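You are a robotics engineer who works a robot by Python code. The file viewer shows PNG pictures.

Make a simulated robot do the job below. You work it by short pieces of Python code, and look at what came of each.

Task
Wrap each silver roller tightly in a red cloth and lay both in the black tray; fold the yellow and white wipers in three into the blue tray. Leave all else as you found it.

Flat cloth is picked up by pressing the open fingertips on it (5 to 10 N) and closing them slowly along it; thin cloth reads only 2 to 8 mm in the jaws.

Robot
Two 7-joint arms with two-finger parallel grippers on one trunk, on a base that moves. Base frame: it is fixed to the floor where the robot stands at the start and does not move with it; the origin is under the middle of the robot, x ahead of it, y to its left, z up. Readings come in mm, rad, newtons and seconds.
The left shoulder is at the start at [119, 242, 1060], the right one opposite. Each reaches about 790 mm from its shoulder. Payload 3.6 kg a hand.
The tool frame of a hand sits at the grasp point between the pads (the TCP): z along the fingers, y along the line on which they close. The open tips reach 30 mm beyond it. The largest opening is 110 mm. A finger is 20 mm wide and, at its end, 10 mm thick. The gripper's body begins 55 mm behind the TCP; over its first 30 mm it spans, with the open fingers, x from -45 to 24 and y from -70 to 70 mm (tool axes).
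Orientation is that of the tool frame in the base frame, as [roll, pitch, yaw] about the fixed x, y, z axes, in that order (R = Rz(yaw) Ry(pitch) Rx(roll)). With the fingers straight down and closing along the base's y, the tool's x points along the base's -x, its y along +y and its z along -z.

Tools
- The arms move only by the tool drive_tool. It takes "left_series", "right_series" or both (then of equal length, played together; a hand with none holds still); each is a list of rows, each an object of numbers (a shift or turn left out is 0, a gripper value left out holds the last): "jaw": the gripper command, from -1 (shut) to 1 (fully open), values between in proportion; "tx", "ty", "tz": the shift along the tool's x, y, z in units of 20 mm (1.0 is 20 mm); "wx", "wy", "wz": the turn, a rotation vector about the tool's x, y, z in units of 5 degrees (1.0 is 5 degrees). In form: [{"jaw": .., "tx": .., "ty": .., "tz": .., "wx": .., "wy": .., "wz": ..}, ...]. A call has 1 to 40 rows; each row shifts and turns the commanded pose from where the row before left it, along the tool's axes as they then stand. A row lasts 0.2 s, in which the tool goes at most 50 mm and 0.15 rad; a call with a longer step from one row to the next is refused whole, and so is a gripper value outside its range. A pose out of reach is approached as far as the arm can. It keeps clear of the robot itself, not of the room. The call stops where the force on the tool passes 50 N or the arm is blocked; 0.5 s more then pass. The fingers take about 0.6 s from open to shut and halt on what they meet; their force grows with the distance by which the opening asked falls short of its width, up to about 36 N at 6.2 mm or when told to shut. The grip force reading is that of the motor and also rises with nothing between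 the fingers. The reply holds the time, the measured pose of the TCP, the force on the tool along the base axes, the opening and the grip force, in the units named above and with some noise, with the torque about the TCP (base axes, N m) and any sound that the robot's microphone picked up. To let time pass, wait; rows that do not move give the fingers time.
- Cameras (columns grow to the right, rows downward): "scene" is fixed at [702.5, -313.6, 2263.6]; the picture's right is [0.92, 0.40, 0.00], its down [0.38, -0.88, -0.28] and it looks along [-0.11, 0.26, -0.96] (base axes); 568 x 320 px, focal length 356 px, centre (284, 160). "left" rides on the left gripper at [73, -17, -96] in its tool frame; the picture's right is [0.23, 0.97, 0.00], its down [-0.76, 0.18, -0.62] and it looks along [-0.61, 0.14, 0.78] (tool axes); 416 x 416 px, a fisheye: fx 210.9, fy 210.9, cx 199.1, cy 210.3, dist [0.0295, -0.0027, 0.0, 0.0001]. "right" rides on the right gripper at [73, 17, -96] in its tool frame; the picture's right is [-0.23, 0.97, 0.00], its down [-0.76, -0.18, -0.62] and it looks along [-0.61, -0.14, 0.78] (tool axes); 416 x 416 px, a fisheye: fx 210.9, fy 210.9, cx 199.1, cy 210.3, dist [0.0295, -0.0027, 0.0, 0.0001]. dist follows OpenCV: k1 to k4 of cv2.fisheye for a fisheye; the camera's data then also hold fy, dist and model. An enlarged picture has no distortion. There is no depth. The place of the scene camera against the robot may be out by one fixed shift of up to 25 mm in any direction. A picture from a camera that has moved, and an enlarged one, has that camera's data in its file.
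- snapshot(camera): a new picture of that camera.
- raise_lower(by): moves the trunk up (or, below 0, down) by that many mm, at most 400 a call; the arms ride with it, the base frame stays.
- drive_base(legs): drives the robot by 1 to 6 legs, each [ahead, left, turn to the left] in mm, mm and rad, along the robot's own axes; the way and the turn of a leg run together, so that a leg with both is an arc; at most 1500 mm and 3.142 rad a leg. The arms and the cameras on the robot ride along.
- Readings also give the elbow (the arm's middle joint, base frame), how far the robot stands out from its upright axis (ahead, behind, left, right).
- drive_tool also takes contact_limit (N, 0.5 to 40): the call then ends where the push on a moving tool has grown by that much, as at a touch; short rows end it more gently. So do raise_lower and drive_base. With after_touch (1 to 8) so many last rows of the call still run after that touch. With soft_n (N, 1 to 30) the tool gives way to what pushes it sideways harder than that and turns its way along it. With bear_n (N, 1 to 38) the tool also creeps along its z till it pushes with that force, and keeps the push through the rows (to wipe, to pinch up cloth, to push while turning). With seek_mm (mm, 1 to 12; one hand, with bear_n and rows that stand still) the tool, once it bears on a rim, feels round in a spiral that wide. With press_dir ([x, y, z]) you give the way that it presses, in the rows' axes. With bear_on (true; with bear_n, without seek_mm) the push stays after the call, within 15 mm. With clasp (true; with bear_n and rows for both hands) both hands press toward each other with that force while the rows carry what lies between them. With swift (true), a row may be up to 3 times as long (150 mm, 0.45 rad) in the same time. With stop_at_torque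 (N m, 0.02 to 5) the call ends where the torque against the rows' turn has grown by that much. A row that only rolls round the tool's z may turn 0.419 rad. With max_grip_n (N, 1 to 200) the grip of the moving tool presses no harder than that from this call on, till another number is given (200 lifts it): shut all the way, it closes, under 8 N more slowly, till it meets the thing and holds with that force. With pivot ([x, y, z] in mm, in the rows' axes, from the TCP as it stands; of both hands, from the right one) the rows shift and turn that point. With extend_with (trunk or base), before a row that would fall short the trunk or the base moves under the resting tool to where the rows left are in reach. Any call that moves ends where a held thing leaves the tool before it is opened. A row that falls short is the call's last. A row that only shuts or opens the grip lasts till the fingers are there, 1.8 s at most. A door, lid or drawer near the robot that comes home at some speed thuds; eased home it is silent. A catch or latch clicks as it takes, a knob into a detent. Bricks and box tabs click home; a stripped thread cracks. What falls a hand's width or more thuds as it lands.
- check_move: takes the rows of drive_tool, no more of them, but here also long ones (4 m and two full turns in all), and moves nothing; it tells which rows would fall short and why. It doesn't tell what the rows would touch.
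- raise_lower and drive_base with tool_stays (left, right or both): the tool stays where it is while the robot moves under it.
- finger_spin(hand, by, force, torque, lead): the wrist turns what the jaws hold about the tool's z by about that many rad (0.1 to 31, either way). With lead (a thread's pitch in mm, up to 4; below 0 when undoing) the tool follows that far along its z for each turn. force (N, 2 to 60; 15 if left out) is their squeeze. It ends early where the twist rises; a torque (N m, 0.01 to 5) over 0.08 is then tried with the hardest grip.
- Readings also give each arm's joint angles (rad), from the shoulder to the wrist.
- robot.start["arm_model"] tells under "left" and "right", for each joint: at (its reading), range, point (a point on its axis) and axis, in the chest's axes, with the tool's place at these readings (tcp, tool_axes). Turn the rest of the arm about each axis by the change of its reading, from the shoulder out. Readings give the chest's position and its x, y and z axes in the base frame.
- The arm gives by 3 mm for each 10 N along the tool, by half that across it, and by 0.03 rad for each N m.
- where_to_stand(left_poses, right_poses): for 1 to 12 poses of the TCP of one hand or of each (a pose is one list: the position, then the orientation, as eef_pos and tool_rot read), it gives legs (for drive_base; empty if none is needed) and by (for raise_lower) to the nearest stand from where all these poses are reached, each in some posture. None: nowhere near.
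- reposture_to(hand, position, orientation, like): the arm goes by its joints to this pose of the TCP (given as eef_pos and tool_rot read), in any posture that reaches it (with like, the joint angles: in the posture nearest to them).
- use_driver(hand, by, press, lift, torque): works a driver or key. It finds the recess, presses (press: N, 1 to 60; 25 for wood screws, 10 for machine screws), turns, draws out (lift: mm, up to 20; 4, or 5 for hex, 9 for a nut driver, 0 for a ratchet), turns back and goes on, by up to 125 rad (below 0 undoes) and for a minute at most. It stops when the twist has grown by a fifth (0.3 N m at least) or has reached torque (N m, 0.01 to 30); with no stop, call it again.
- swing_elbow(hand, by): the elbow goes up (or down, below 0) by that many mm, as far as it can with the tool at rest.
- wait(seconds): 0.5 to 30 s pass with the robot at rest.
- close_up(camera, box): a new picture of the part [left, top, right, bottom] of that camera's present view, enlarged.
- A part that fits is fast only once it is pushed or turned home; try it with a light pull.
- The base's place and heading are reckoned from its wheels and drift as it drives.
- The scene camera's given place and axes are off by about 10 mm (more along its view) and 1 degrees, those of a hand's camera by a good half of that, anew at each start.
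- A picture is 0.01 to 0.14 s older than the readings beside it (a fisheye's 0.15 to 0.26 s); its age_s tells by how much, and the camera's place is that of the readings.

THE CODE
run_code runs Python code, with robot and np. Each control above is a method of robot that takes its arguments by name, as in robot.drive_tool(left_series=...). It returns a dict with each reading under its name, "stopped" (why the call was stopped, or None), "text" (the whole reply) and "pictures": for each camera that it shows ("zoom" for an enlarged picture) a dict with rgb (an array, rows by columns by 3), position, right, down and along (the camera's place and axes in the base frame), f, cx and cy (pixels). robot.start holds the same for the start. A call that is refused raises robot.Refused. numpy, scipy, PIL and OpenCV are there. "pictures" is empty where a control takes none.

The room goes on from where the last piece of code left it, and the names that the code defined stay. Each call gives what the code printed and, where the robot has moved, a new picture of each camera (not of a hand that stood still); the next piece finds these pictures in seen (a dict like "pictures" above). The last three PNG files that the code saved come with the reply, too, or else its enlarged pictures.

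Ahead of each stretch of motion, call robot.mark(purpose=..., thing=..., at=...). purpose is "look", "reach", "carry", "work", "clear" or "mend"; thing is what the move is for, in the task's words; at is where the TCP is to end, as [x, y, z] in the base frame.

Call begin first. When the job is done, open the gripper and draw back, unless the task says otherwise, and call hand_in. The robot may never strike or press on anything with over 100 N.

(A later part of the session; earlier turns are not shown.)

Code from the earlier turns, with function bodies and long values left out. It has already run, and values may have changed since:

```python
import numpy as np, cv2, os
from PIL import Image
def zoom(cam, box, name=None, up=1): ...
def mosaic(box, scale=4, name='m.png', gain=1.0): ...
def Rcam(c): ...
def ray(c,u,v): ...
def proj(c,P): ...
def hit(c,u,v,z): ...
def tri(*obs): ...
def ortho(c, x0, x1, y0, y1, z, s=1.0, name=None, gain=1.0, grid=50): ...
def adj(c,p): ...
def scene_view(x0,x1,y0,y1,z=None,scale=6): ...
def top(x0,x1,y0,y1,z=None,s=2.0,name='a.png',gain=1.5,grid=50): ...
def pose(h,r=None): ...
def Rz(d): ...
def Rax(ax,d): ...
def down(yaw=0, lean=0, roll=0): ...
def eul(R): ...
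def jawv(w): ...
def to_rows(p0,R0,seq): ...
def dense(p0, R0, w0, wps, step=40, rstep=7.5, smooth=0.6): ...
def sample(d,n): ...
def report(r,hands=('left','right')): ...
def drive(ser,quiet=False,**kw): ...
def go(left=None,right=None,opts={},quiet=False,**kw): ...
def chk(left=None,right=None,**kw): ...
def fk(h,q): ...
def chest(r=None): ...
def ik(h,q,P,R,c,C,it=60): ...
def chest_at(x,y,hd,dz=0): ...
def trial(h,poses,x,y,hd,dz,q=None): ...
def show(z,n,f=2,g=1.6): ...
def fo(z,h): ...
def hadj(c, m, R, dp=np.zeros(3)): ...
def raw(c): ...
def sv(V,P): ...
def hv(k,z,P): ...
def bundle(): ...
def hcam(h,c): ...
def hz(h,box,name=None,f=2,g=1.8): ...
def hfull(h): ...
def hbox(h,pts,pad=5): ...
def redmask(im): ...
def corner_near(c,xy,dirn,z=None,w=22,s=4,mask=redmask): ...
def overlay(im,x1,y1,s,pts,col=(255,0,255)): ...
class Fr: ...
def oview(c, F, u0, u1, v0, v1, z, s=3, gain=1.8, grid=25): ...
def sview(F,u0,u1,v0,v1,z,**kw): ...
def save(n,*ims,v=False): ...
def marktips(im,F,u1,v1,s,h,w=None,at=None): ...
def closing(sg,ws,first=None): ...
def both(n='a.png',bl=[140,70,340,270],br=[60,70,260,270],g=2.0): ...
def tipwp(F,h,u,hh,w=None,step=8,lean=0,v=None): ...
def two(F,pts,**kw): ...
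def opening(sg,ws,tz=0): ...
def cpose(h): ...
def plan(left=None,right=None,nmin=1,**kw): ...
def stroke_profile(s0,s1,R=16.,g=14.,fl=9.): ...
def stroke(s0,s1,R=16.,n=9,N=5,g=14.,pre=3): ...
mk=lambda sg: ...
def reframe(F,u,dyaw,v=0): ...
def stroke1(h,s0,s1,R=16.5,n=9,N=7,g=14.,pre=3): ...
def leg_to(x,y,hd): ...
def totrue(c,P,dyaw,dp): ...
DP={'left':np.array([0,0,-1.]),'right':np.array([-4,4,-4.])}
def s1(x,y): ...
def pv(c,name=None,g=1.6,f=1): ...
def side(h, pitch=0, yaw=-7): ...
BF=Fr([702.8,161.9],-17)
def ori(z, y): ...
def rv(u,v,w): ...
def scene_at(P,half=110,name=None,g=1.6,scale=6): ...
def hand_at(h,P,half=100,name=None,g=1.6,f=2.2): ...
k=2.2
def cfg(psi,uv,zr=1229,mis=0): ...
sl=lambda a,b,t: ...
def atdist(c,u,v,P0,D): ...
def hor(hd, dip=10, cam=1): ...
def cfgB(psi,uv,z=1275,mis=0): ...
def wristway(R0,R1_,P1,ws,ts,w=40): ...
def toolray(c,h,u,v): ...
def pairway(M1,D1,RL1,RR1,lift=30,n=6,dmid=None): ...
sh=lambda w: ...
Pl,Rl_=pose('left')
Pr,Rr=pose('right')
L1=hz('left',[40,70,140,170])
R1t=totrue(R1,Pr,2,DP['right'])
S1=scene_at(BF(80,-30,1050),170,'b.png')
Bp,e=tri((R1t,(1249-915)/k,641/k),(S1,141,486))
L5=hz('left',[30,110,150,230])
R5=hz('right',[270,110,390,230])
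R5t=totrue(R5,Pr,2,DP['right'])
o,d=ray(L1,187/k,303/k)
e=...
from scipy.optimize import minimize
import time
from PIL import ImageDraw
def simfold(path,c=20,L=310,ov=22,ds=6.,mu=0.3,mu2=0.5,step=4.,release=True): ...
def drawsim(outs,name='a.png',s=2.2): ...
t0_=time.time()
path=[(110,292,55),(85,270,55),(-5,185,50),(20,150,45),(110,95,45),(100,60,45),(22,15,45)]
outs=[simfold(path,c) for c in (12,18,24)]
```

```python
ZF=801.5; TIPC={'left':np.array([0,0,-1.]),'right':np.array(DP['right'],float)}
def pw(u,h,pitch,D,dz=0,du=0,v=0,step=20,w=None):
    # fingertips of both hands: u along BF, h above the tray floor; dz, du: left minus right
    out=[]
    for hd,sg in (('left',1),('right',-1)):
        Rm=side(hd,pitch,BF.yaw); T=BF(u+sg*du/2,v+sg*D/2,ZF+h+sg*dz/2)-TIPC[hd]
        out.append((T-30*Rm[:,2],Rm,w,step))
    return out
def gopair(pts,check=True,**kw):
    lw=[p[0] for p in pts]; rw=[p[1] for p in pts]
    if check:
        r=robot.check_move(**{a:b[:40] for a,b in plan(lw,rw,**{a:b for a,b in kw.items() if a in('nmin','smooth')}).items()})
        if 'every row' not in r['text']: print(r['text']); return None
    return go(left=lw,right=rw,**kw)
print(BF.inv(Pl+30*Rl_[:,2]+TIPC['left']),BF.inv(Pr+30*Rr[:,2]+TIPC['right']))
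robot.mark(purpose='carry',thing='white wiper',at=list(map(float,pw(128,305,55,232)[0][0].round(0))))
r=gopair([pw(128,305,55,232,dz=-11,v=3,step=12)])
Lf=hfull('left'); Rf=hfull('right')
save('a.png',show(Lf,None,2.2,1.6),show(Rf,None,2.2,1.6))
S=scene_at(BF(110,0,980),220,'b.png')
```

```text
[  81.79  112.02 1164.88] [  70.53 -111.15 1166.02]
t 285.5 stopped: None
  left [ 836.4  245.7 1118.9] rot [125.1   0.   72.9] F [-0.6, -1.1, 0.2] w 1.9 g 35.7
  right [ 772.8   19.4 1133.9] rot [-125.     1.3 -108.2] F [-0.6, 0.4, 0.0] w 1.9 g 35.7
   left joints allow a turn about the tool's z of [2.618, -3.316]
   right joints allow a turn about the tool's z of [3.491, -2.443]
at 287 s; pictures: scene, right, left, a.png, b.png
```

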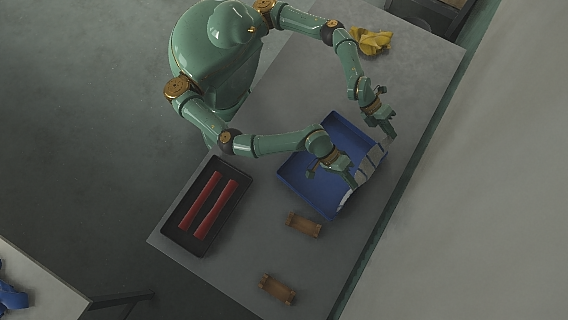

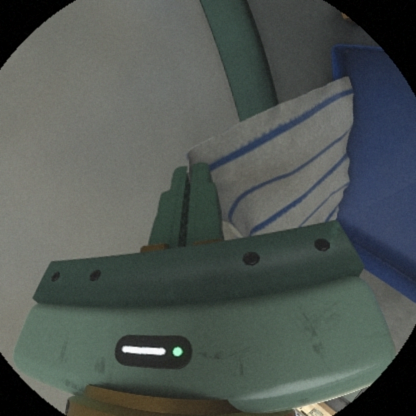

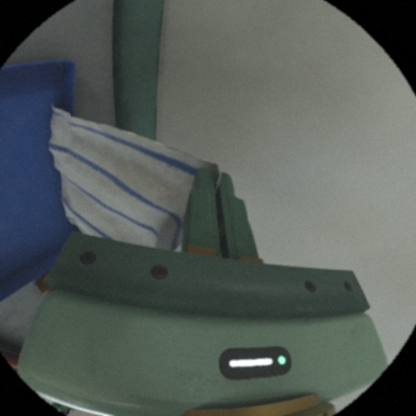

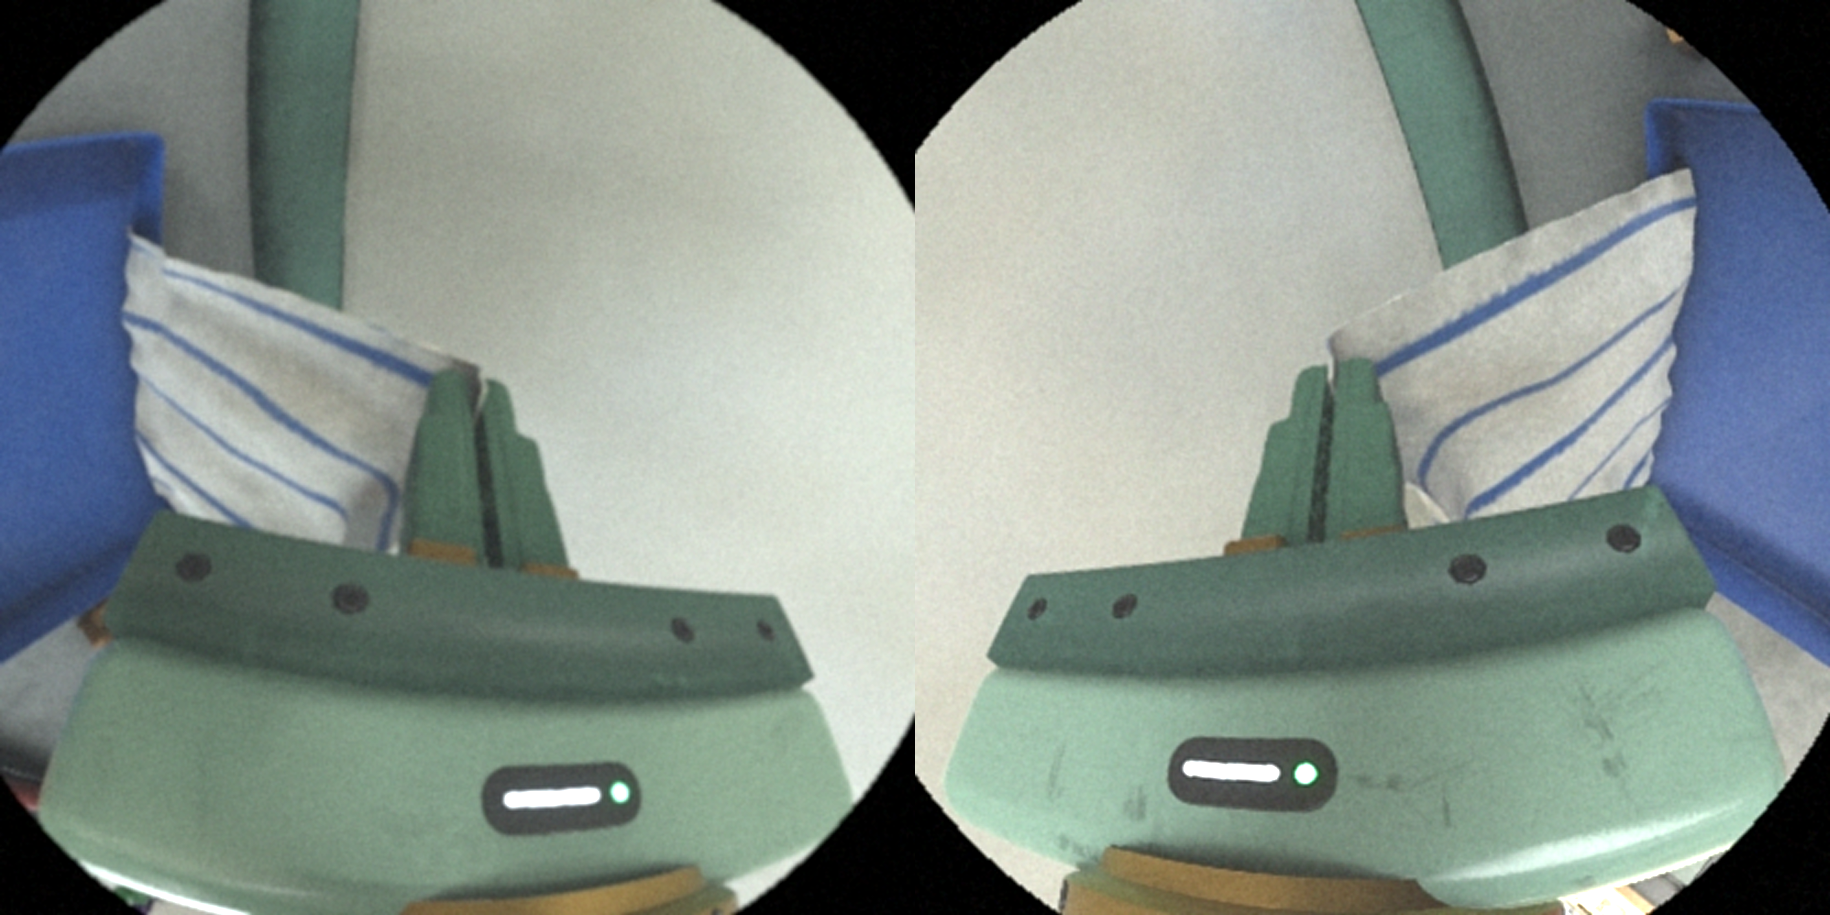

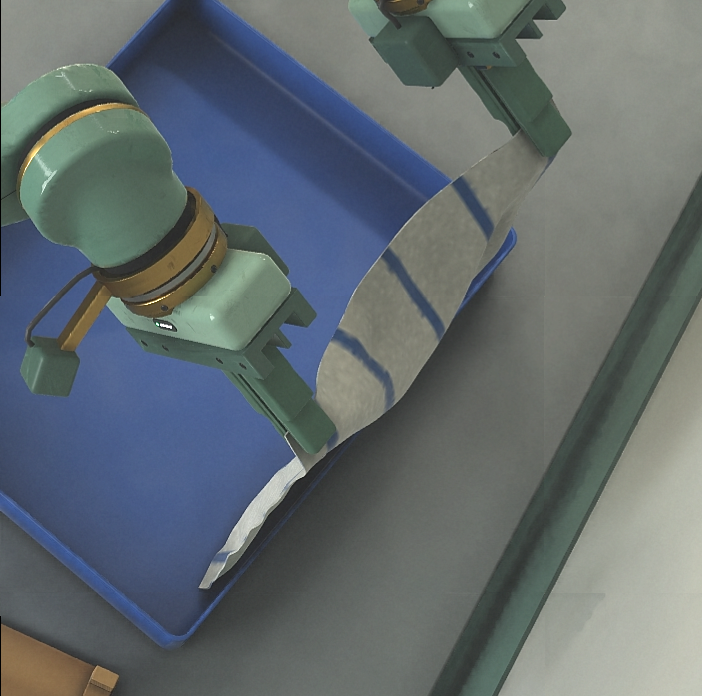

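```python
robot.mark(purpose='work',thing='white wiper',at=list(map(float,pw(25,205,52,240)[0][0].round(0))))
r=gopair([pw(126,291,55,238,dz=-11,v=3,step=10),pw(92,270,55,240,dz=-11,v=3,step=12),pw(25,205,52,240,dz=-11,v=3,step=14)])
Lf=hfull('left'); Rf=hfull('right')
save('a.png',show(Lf,None,2.2,1.6),show(Rf,None,2.2,1.6))
S=scene_at(BF(60,0,900),220,'b.png')
```

```text
t 290.2 stopped: None
  left [ 739.6  279.7 1020.9] rot [127.9  -0.1  73.2] F [-0.3, -1.0, 0.3] w 1.9 g 35.9
  right [ 673.3   46.1 1034.3] rot [-128.2    1.5 -108.2] F [-0.3, 0.1, -0.2] w 1.9 g 35.5
   left joints allow a turn about the tool's z of [3.142, -2.967]
   right joints allow a turn about the tool's z of [2.967, -3.142]
at 291 s; pictures: scene, right, left, a.png, b.png
```

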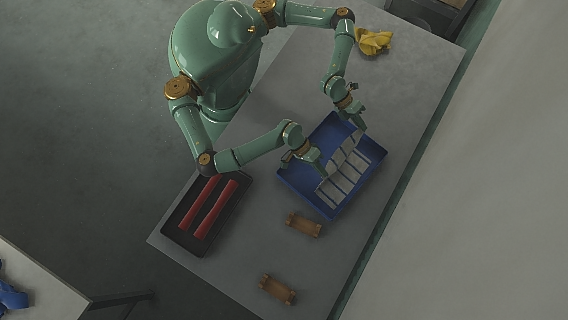

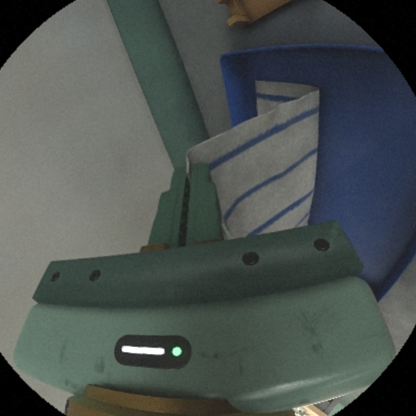

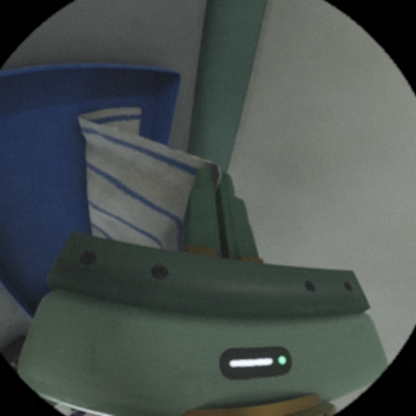

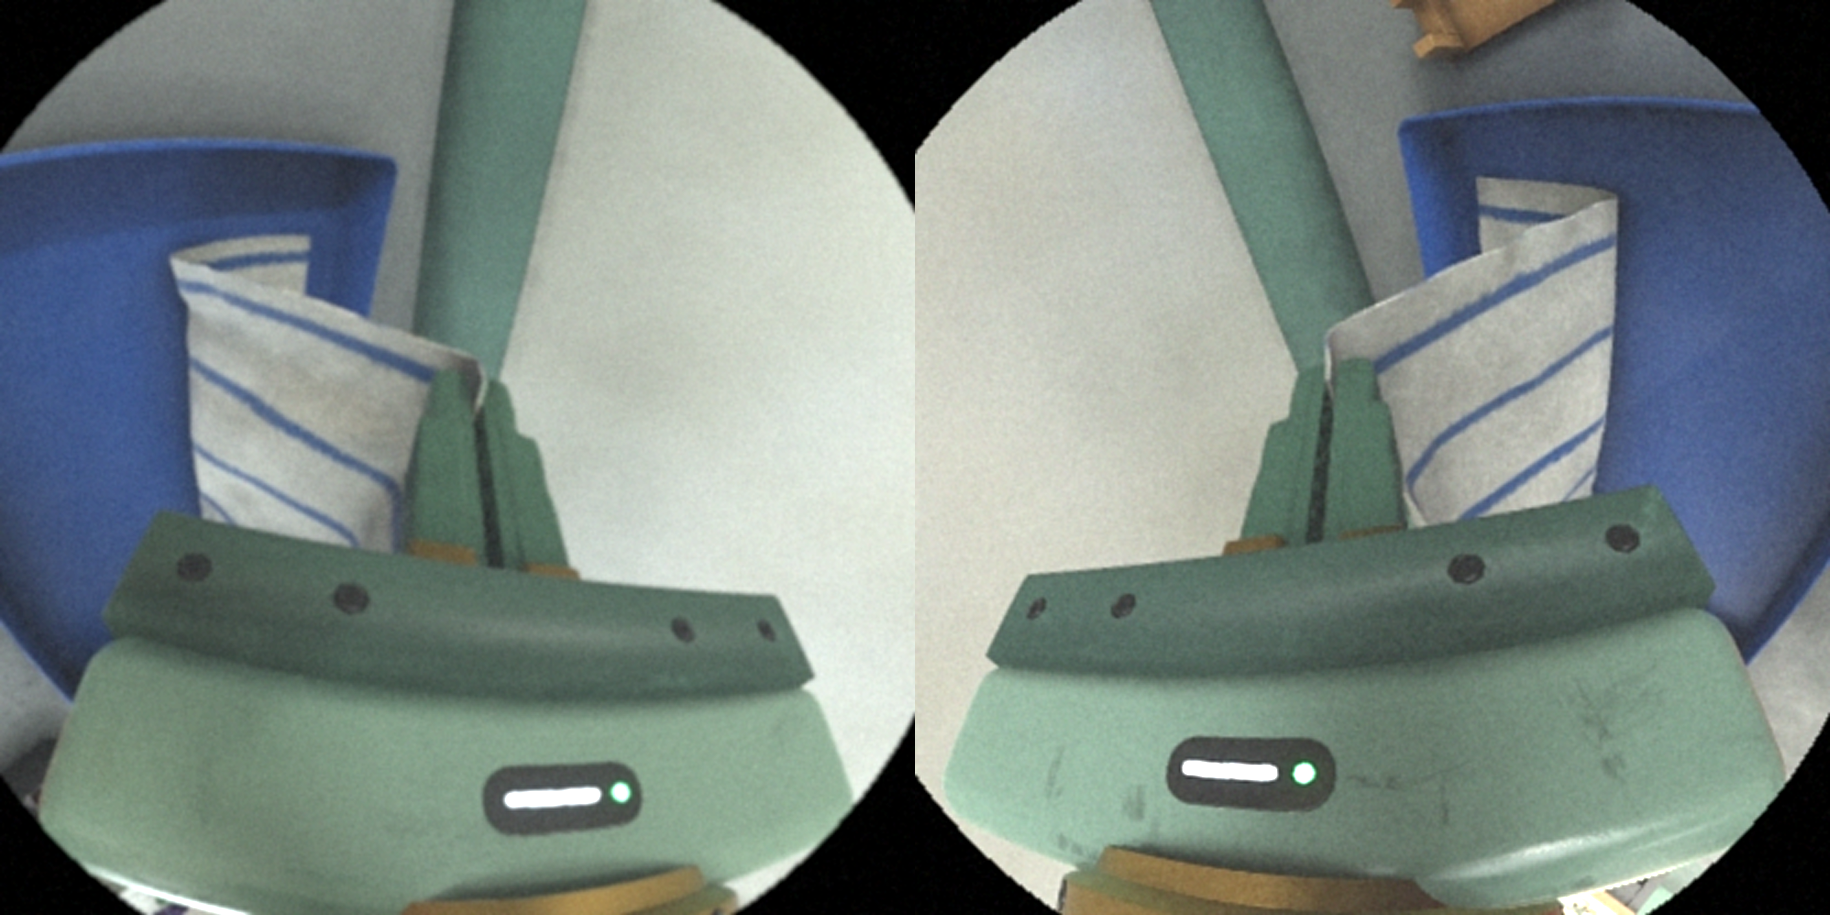

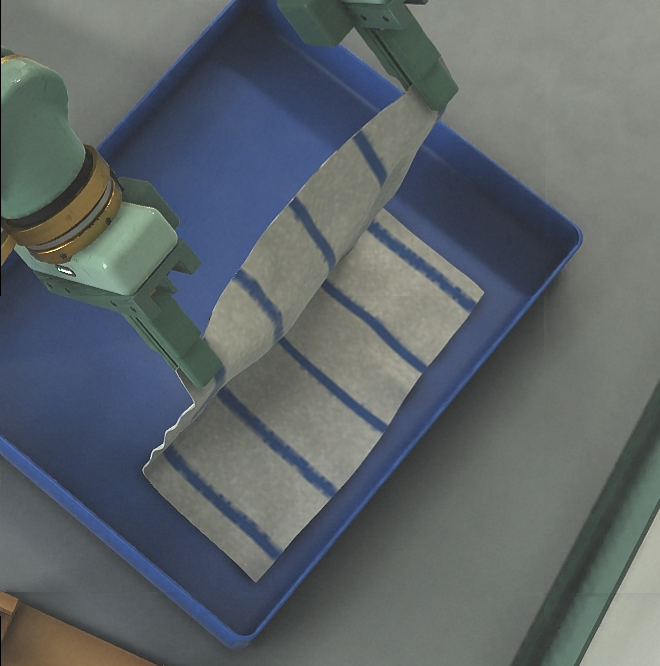

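```python
Pl,Rl_=pose('left'); Pr,Rr=pose('right')
for nm,uv in [("A'",(483,293)),("B'",(257,581)),('bendR',(143,470)),('mid',(385,432))]:
    print(nm,BF.inv(hit(S,uv[0],uv[1],ZF+2)).round(0))
Rft=totrue(Rf,Pr,2,DP['right'])
print("A' L",BF.inv(hit(Lf,310/k,236/k,ZF+2)).round(0),"B' R",BF.inv(hit(Rft,(1477-915)/k,178/k,ZF+2)).round(0))
L1=hz('left',[60,70,160,170]); R1=hz('right',[235,50,335,150]); R1t=totrue(R1,Pr,2,DP['right'])
o1=simfold([(128,305,55),(126,291,55),(92,270,55),(25,205,52)],12,L=312); o2=simfold([(128,305,55),(126,291,55),(92,270,55),(25,205,52)],24,L=312)
ims=[]
for c_,ct,v in ((L1,L1,137),(R1,R1t,-131)):
    im=show(c_,None,2.2,1.6).copy()
    for o,col in ((o1,(255,0,0)),(o2,(0,255,0))):
        X=o[-1]; q=proj(ct,np.array([BF(x,v,ZF+z) for x,z in X]))*k
        for p in q: cv2.circle(im,(int(p[0]),int(p[1])),2,col,-1)
    ims.append(im)
save('a.png',*ims); print(o1[-1][-1],o2[-1][-1])
```

```text
A' [118. 127. 804.]
B' [ 126. -139.  804.]
bendR [  18. -131.  804.]
mid [128.   1. 804.]
A' L [118. 118. 804.] B' R [ 131. -143.  804.]
[124.44   0.8 ] [129.5   0.8]
at 291 s; pictures: a.png
```

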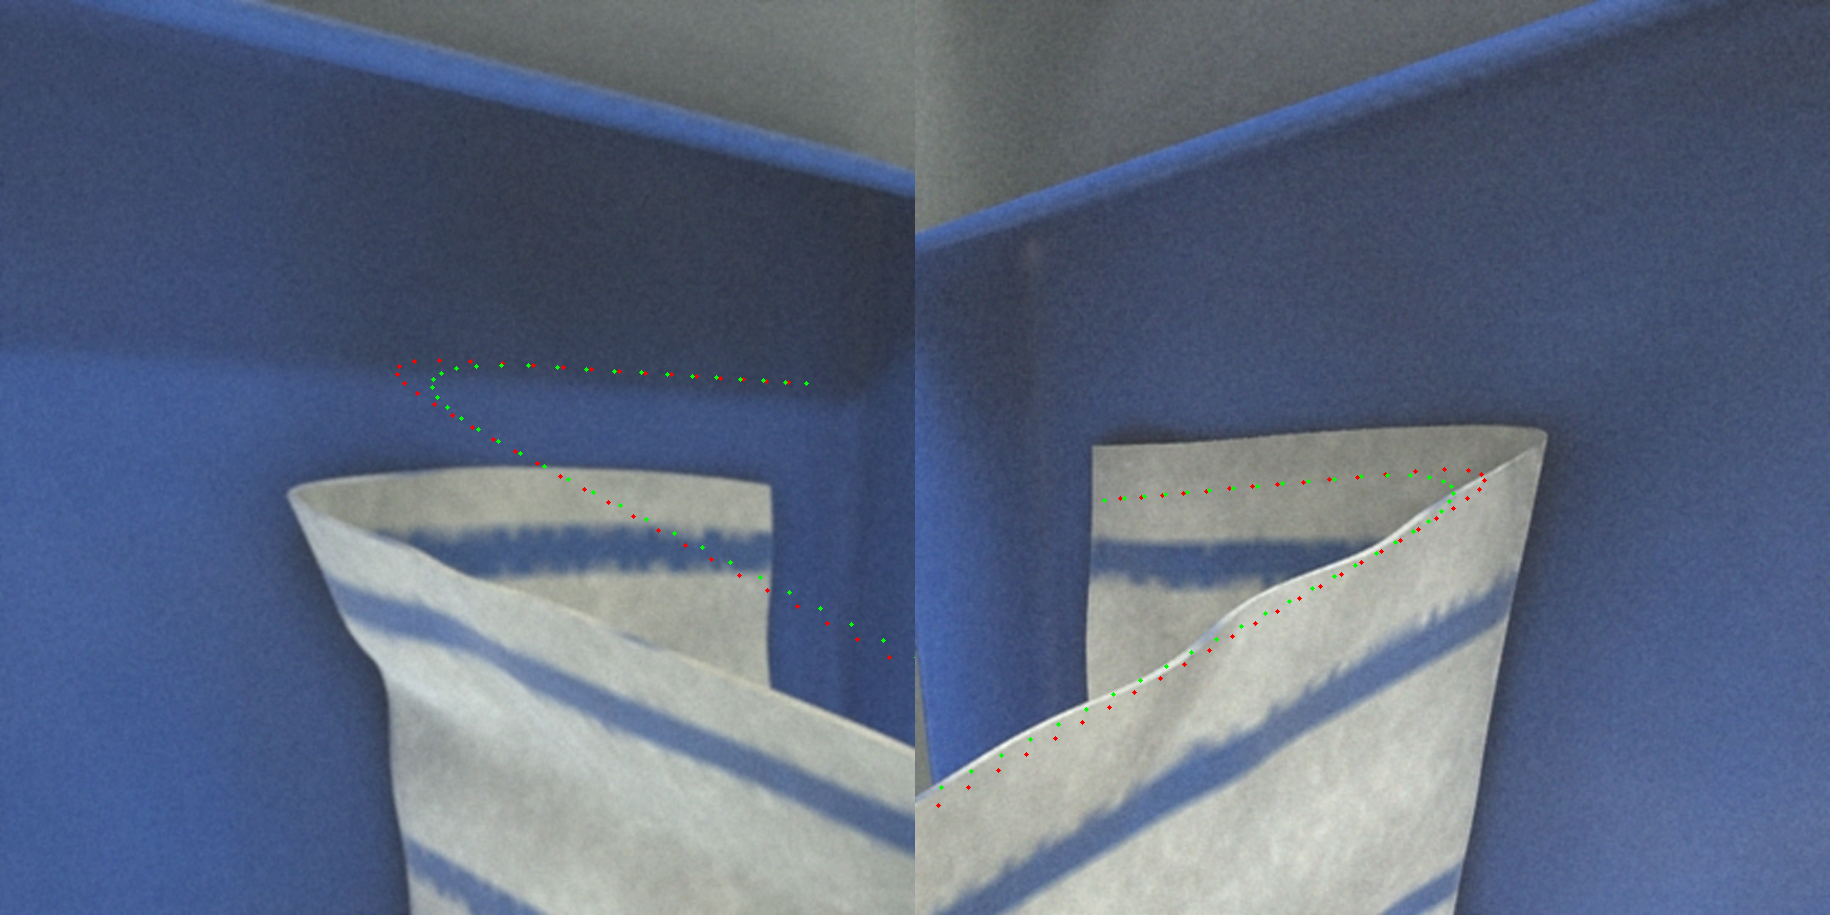

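```python
im=sview(BF,-40,170,-210,210,ZF+2,s=3,gain=1.6)
im2=oview(L1,BF,-40,170,0,210,ZF+2,3,1.6); im3=oview(R1t,BF,-40,170,-210,0,ZF+2,3,1.6)
save('a.png',im,np.hstack([im2,im3]),v=True)
```

```text
at 291 s; pictures: a.png
```

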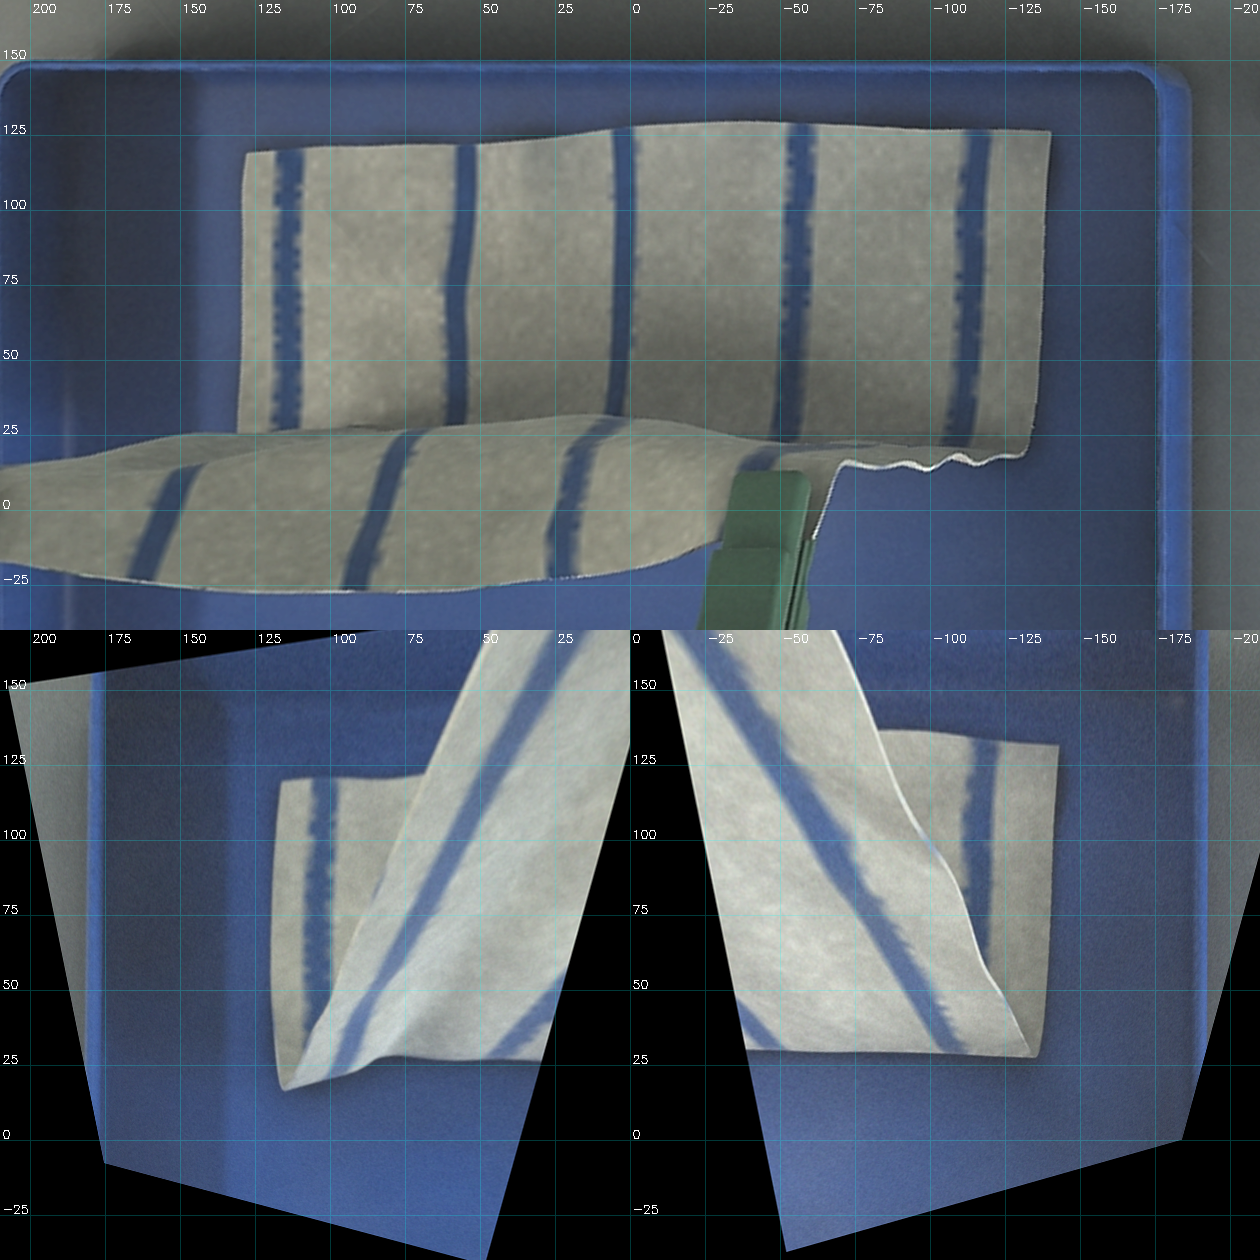

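```python
def stats(X,L=327,ov=22):
    ds=(L-ov)/(len(X)-1); x=X[:,0]; n=len(x)
    i=n//2+np.argmin(x[n//2:]); j=np.argmax(x[:n//2+3])
    return dict(free=x[-1].round(0),near=x[i].round(0),s_near=round((n-1-i)*ds),far=x[j].round(0),s_far=round(L-ov-j*ds),top=(x[0]-ov).round(0),hmax=X[:,1].max().round(0))
p0=[(128,318,55),(126,300,55),(92,270,55),(25,205,52)]
outs=[]
for rest in ([(22,185,50),(45,160,48),(122,95,45),(108,62,45),(38,14,48)],):
    for c in (9,13,18):
        o=simfold(p0+rest,c,L=327,ds=4.); outs.append(o[3:]); print(c,stats(o[3])['free'],o[3][:,0].min().round(0),stats(o[-1]))
drawsim(outs)
```

```text
9 126.0 20.0 {'free': np.float64(111.0), 'near': np.float64(-5.0), 's_near': 116, 'far': np.float64(105.0), 's_far': 233, 'top': np.float64(16.0), 'hmax': np.float64(14.0)}
13 118.0 12.0 {'free': np.float64(110.0), 'near': np.float64(-0.0), 's_near': 112, 'far': np.float64(107.0), 's_far': 229, 'top': np.float64(16.0), 'hmax': np.float64(15.0)}
18 123.0 14.0 {'free': np.float64(116.0), 'near': np.float64(7.0), 's_near': 112, 'far': np.float64(108.0), 's_far': 225, 'top': np.float64(16.0), 'hmax': np.float64(19.0)}
at 291 s; pictures: a.png
```

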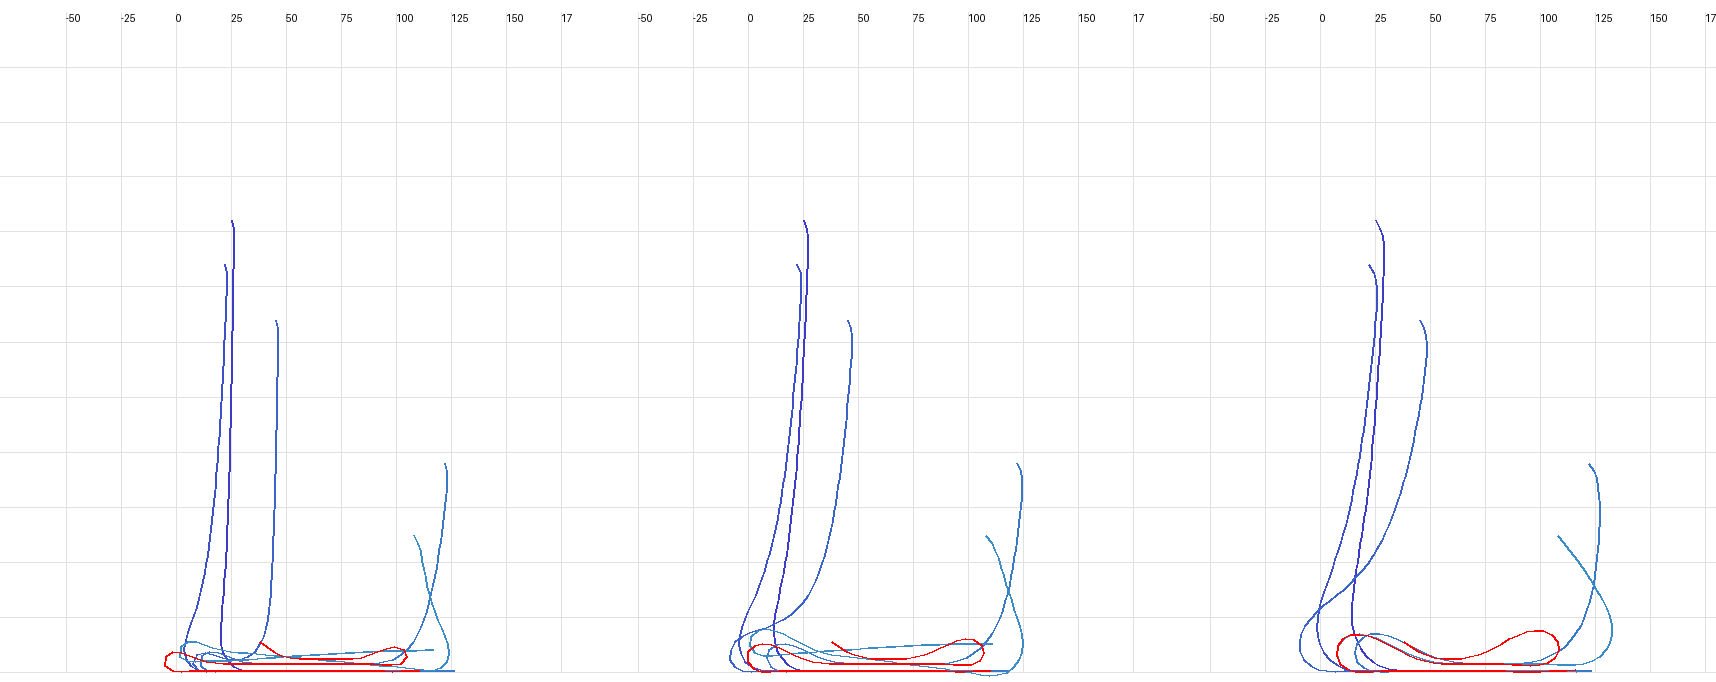

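```python
robot.mark(purpose='work',thing='white wiper',at=list(map(float,pw(118,100,48,240)[0][0].round(0))))
r=gopair([pw(29,191,51,241,dz=-8,v=1,step=9),pw(52,166,50,241,dz=-6,v=0,step=11),pw(118,100,48,241,dz=-6,v=-2,step=13)])
Lf=hfull('left'); Rf=hfull('right')
save('a.png',show(Lf,None,2.2,1.6),show(Rf,None,2.2,1.6))
save('b.png',sview(BF,-40,170,-210,210,ZF+4,s=3,gain=1.6))
```

```text
t 294.1 stopped: None
  left [828.7 247.1 919. ] rot [132.   -0.1  72.9] F [-0.4, -0.8, 0.3] w 1.9 g 36.1
  right [762.8  12.9 929.1] rot [-131.9    1.7 -108.2] F [-0.2, 0.3, 0.0] w 1.9 g 36.0
   left joints allow a turn about the tool's z of [2.793, -4.014]
   right joints allow a turn about the tool's z of [4.189, -2.793]
at 294 s; pictures: scene, right, left, a.png, b.png
```

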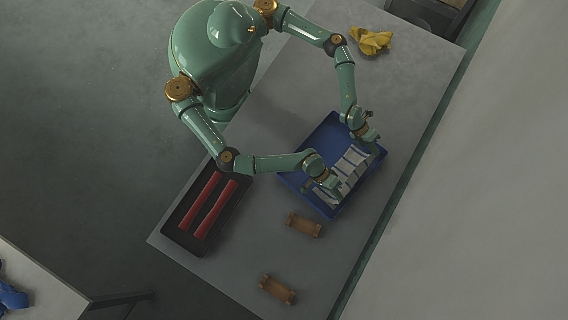

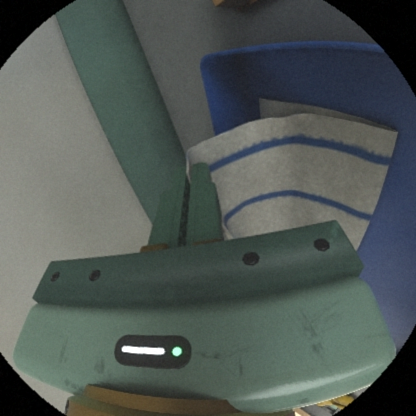

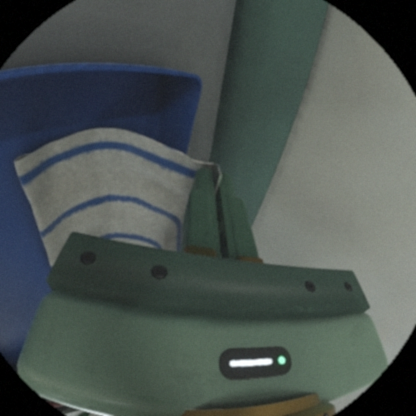

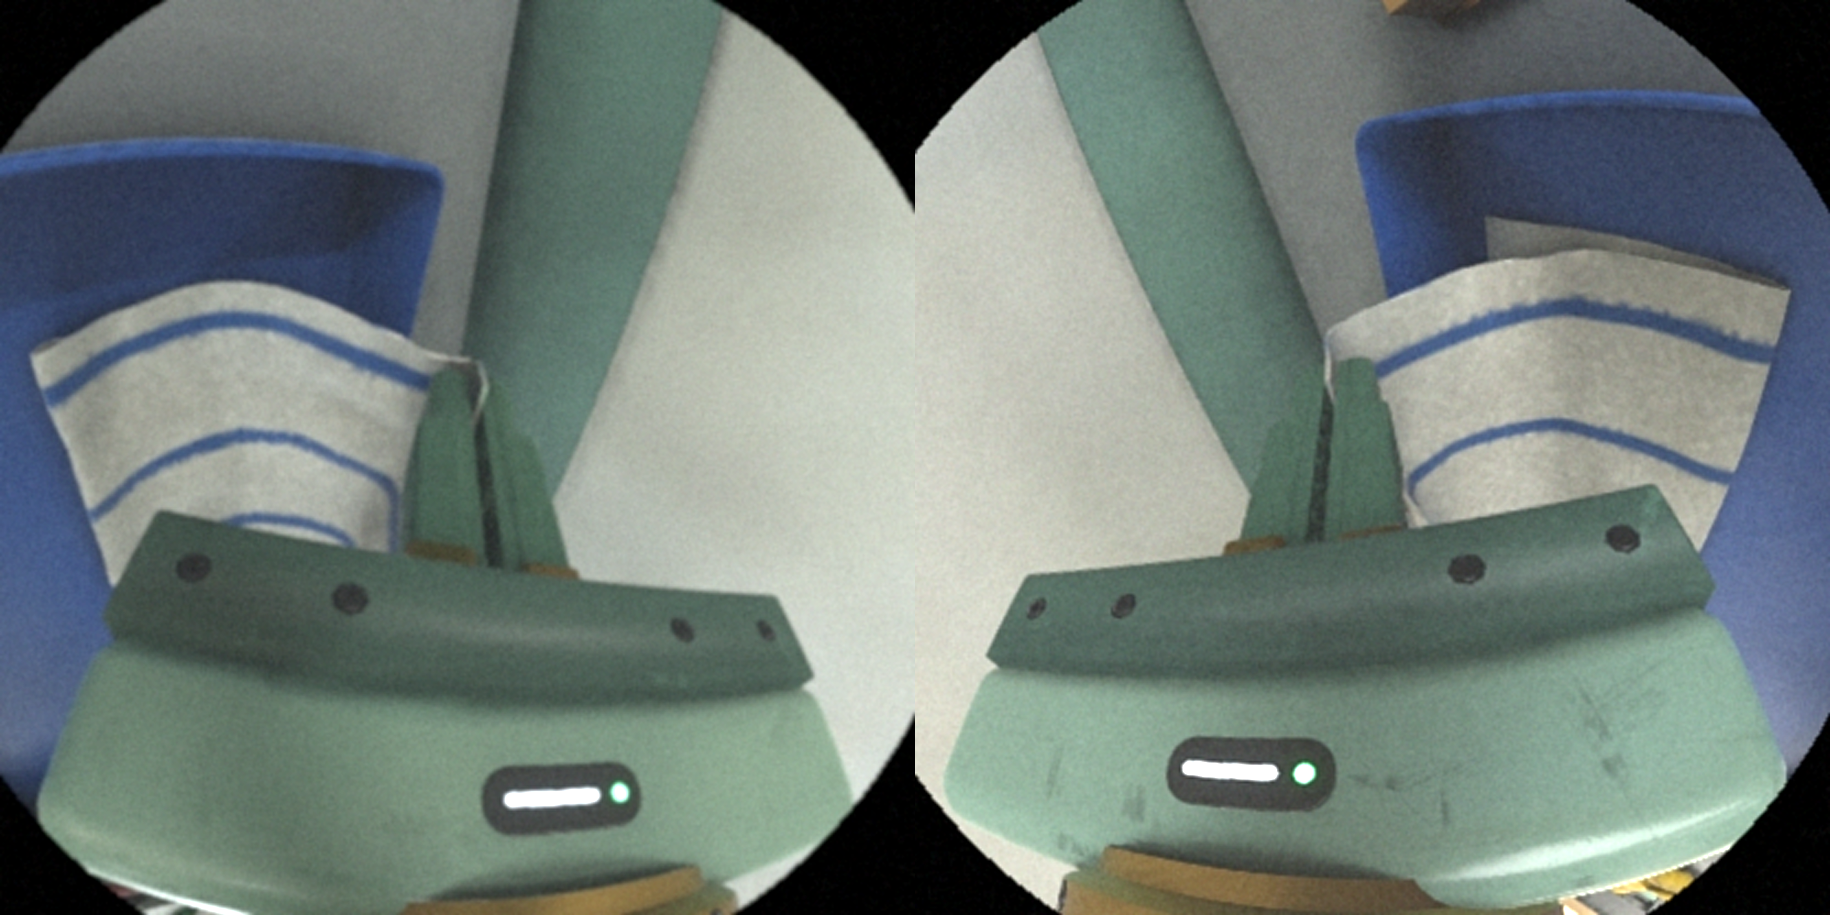

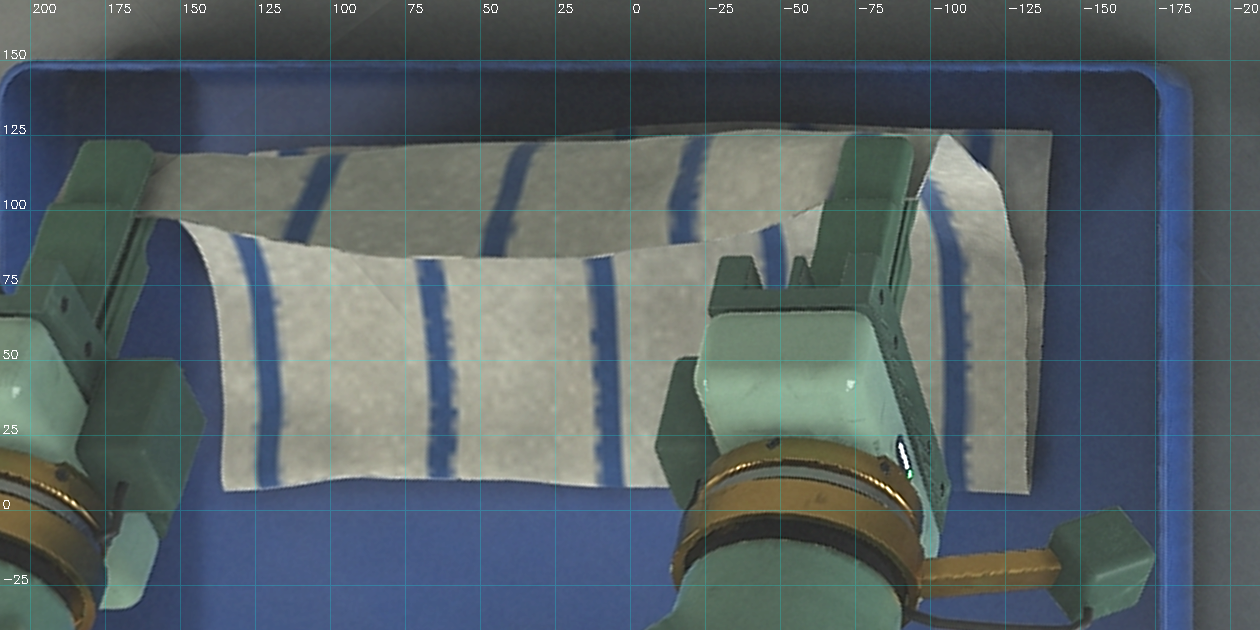

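```python
robot.mark(purpose='mend',thing='white wiper',at=list(map(float,pw(60,187,50,240)[0][0].round(0))))
r=gopair([pw(60,187,50,242,dz=-5,v=-5,step=14)])
Lf=hfull('left'); Rf=hfull('right')
im=sview(BF,-40,170,-210,210,ZF+4,s=3,gain=1.6)
Lz=hz('left',[0,60,200,260]); Rz_=totrue(hz('right',[200,40,400,240]),pose('right')[0],2,DP['right'])
save('a.png',im,np.hstack([oview(Lz,BF,-40,170,0,210,ZF+4,3,1.6),oview(Rz_,BF,-40,170,-210,0,ZF+4,3,1.6)]),v=True)
```

```text
t 296.2 stopped: None
  left [ 772.5  261.8 1007.1] rot [130.1   0.3  73.1] F [-0.3, -0.9, 0.4] w 1.9 g 35.7
  right [ 705.6   27.2 1014.4] rot [-130.2    1.2 -108.2] F [-0.3, 0.2, -0.5] w 1.9 g 35.6
   left joints allow a turn about the tool's z of [2.967, -3.142]
   right joints allow a turn about the tool's z of [3.142, -2.967]
at 297 s; pictures: scene, right, left, a.png
```

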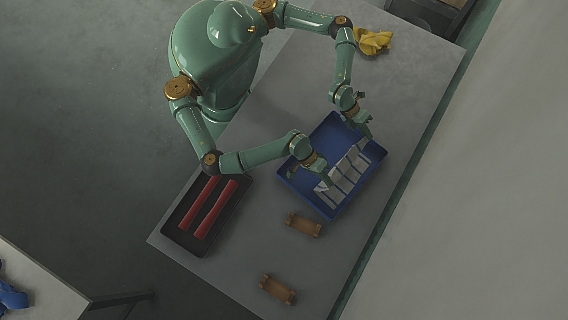

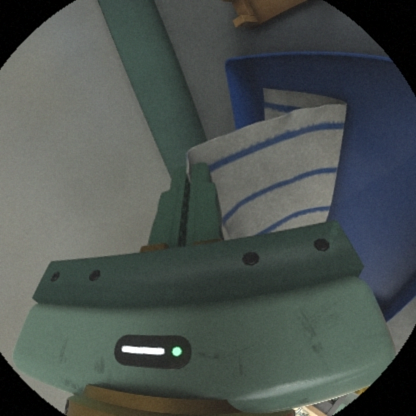

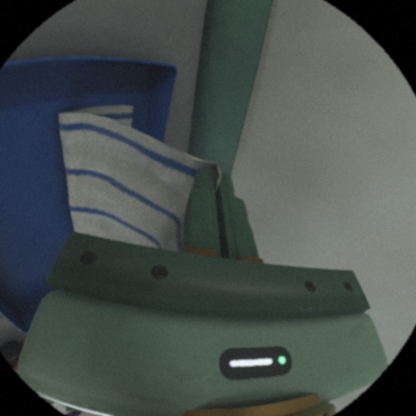

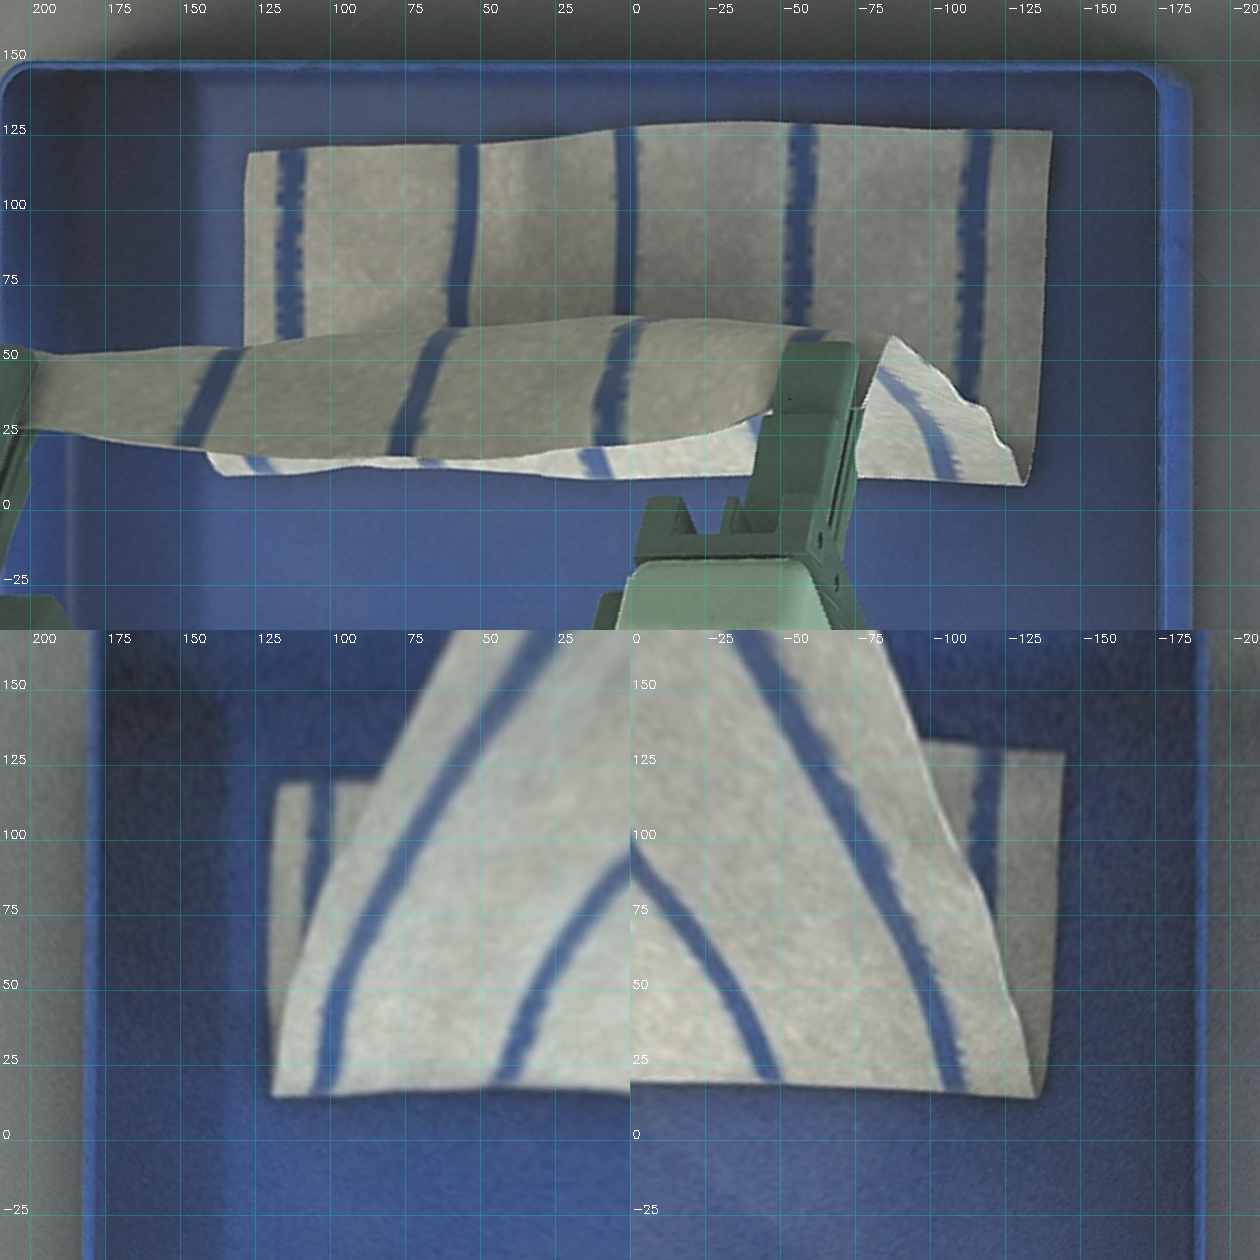

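```python
robot.mark(purpose='work',thing='white wiper',at=list(map(float,pw(40,20,48,240)[0][0].round(0))))
r=gopair([pw(78,175,50,242,dz=-11,v=-5,step=12),pw(127,118,48,242,dz=-10,v=-6,step=13),pw(126,96,48,242,dz=-9,v=-6,step=9),pw(105,73,48,242,dz=-7,du=2,v=-6,step=10),pw(42,22,48,242,dz=-2,du=7,v=-6,step=12)])
Lf=hfull('left'); Rf=hfull('right')
save('a.png',show(Lf,None,2.2,1.6),show(Rf,None,2.2,1.6))
save('b.png',sview(BF,-40,170,-210,210,ZF+6,s=3,gain=1.6))
```

```text
t 301.9 stopped: None
  left [758.4 265.  843.6] rot [132.   -0.1  72.9] F [-0.3, -1.0, 0.4] w 1.9 g 36.1
  right [685.5  32.1 848.9] rot [-131.6    1.7 -108.7] F [-0.2, 0.3, 0.1] w 1.9 g 36.3
   left joints allow a turn about the tool's z of [3.491, -4.014]
   right joints allow a turn about the tool's z of [4.189, -3.491]
at 302 s; pictures: scene, right, left, a.png, b.png
```

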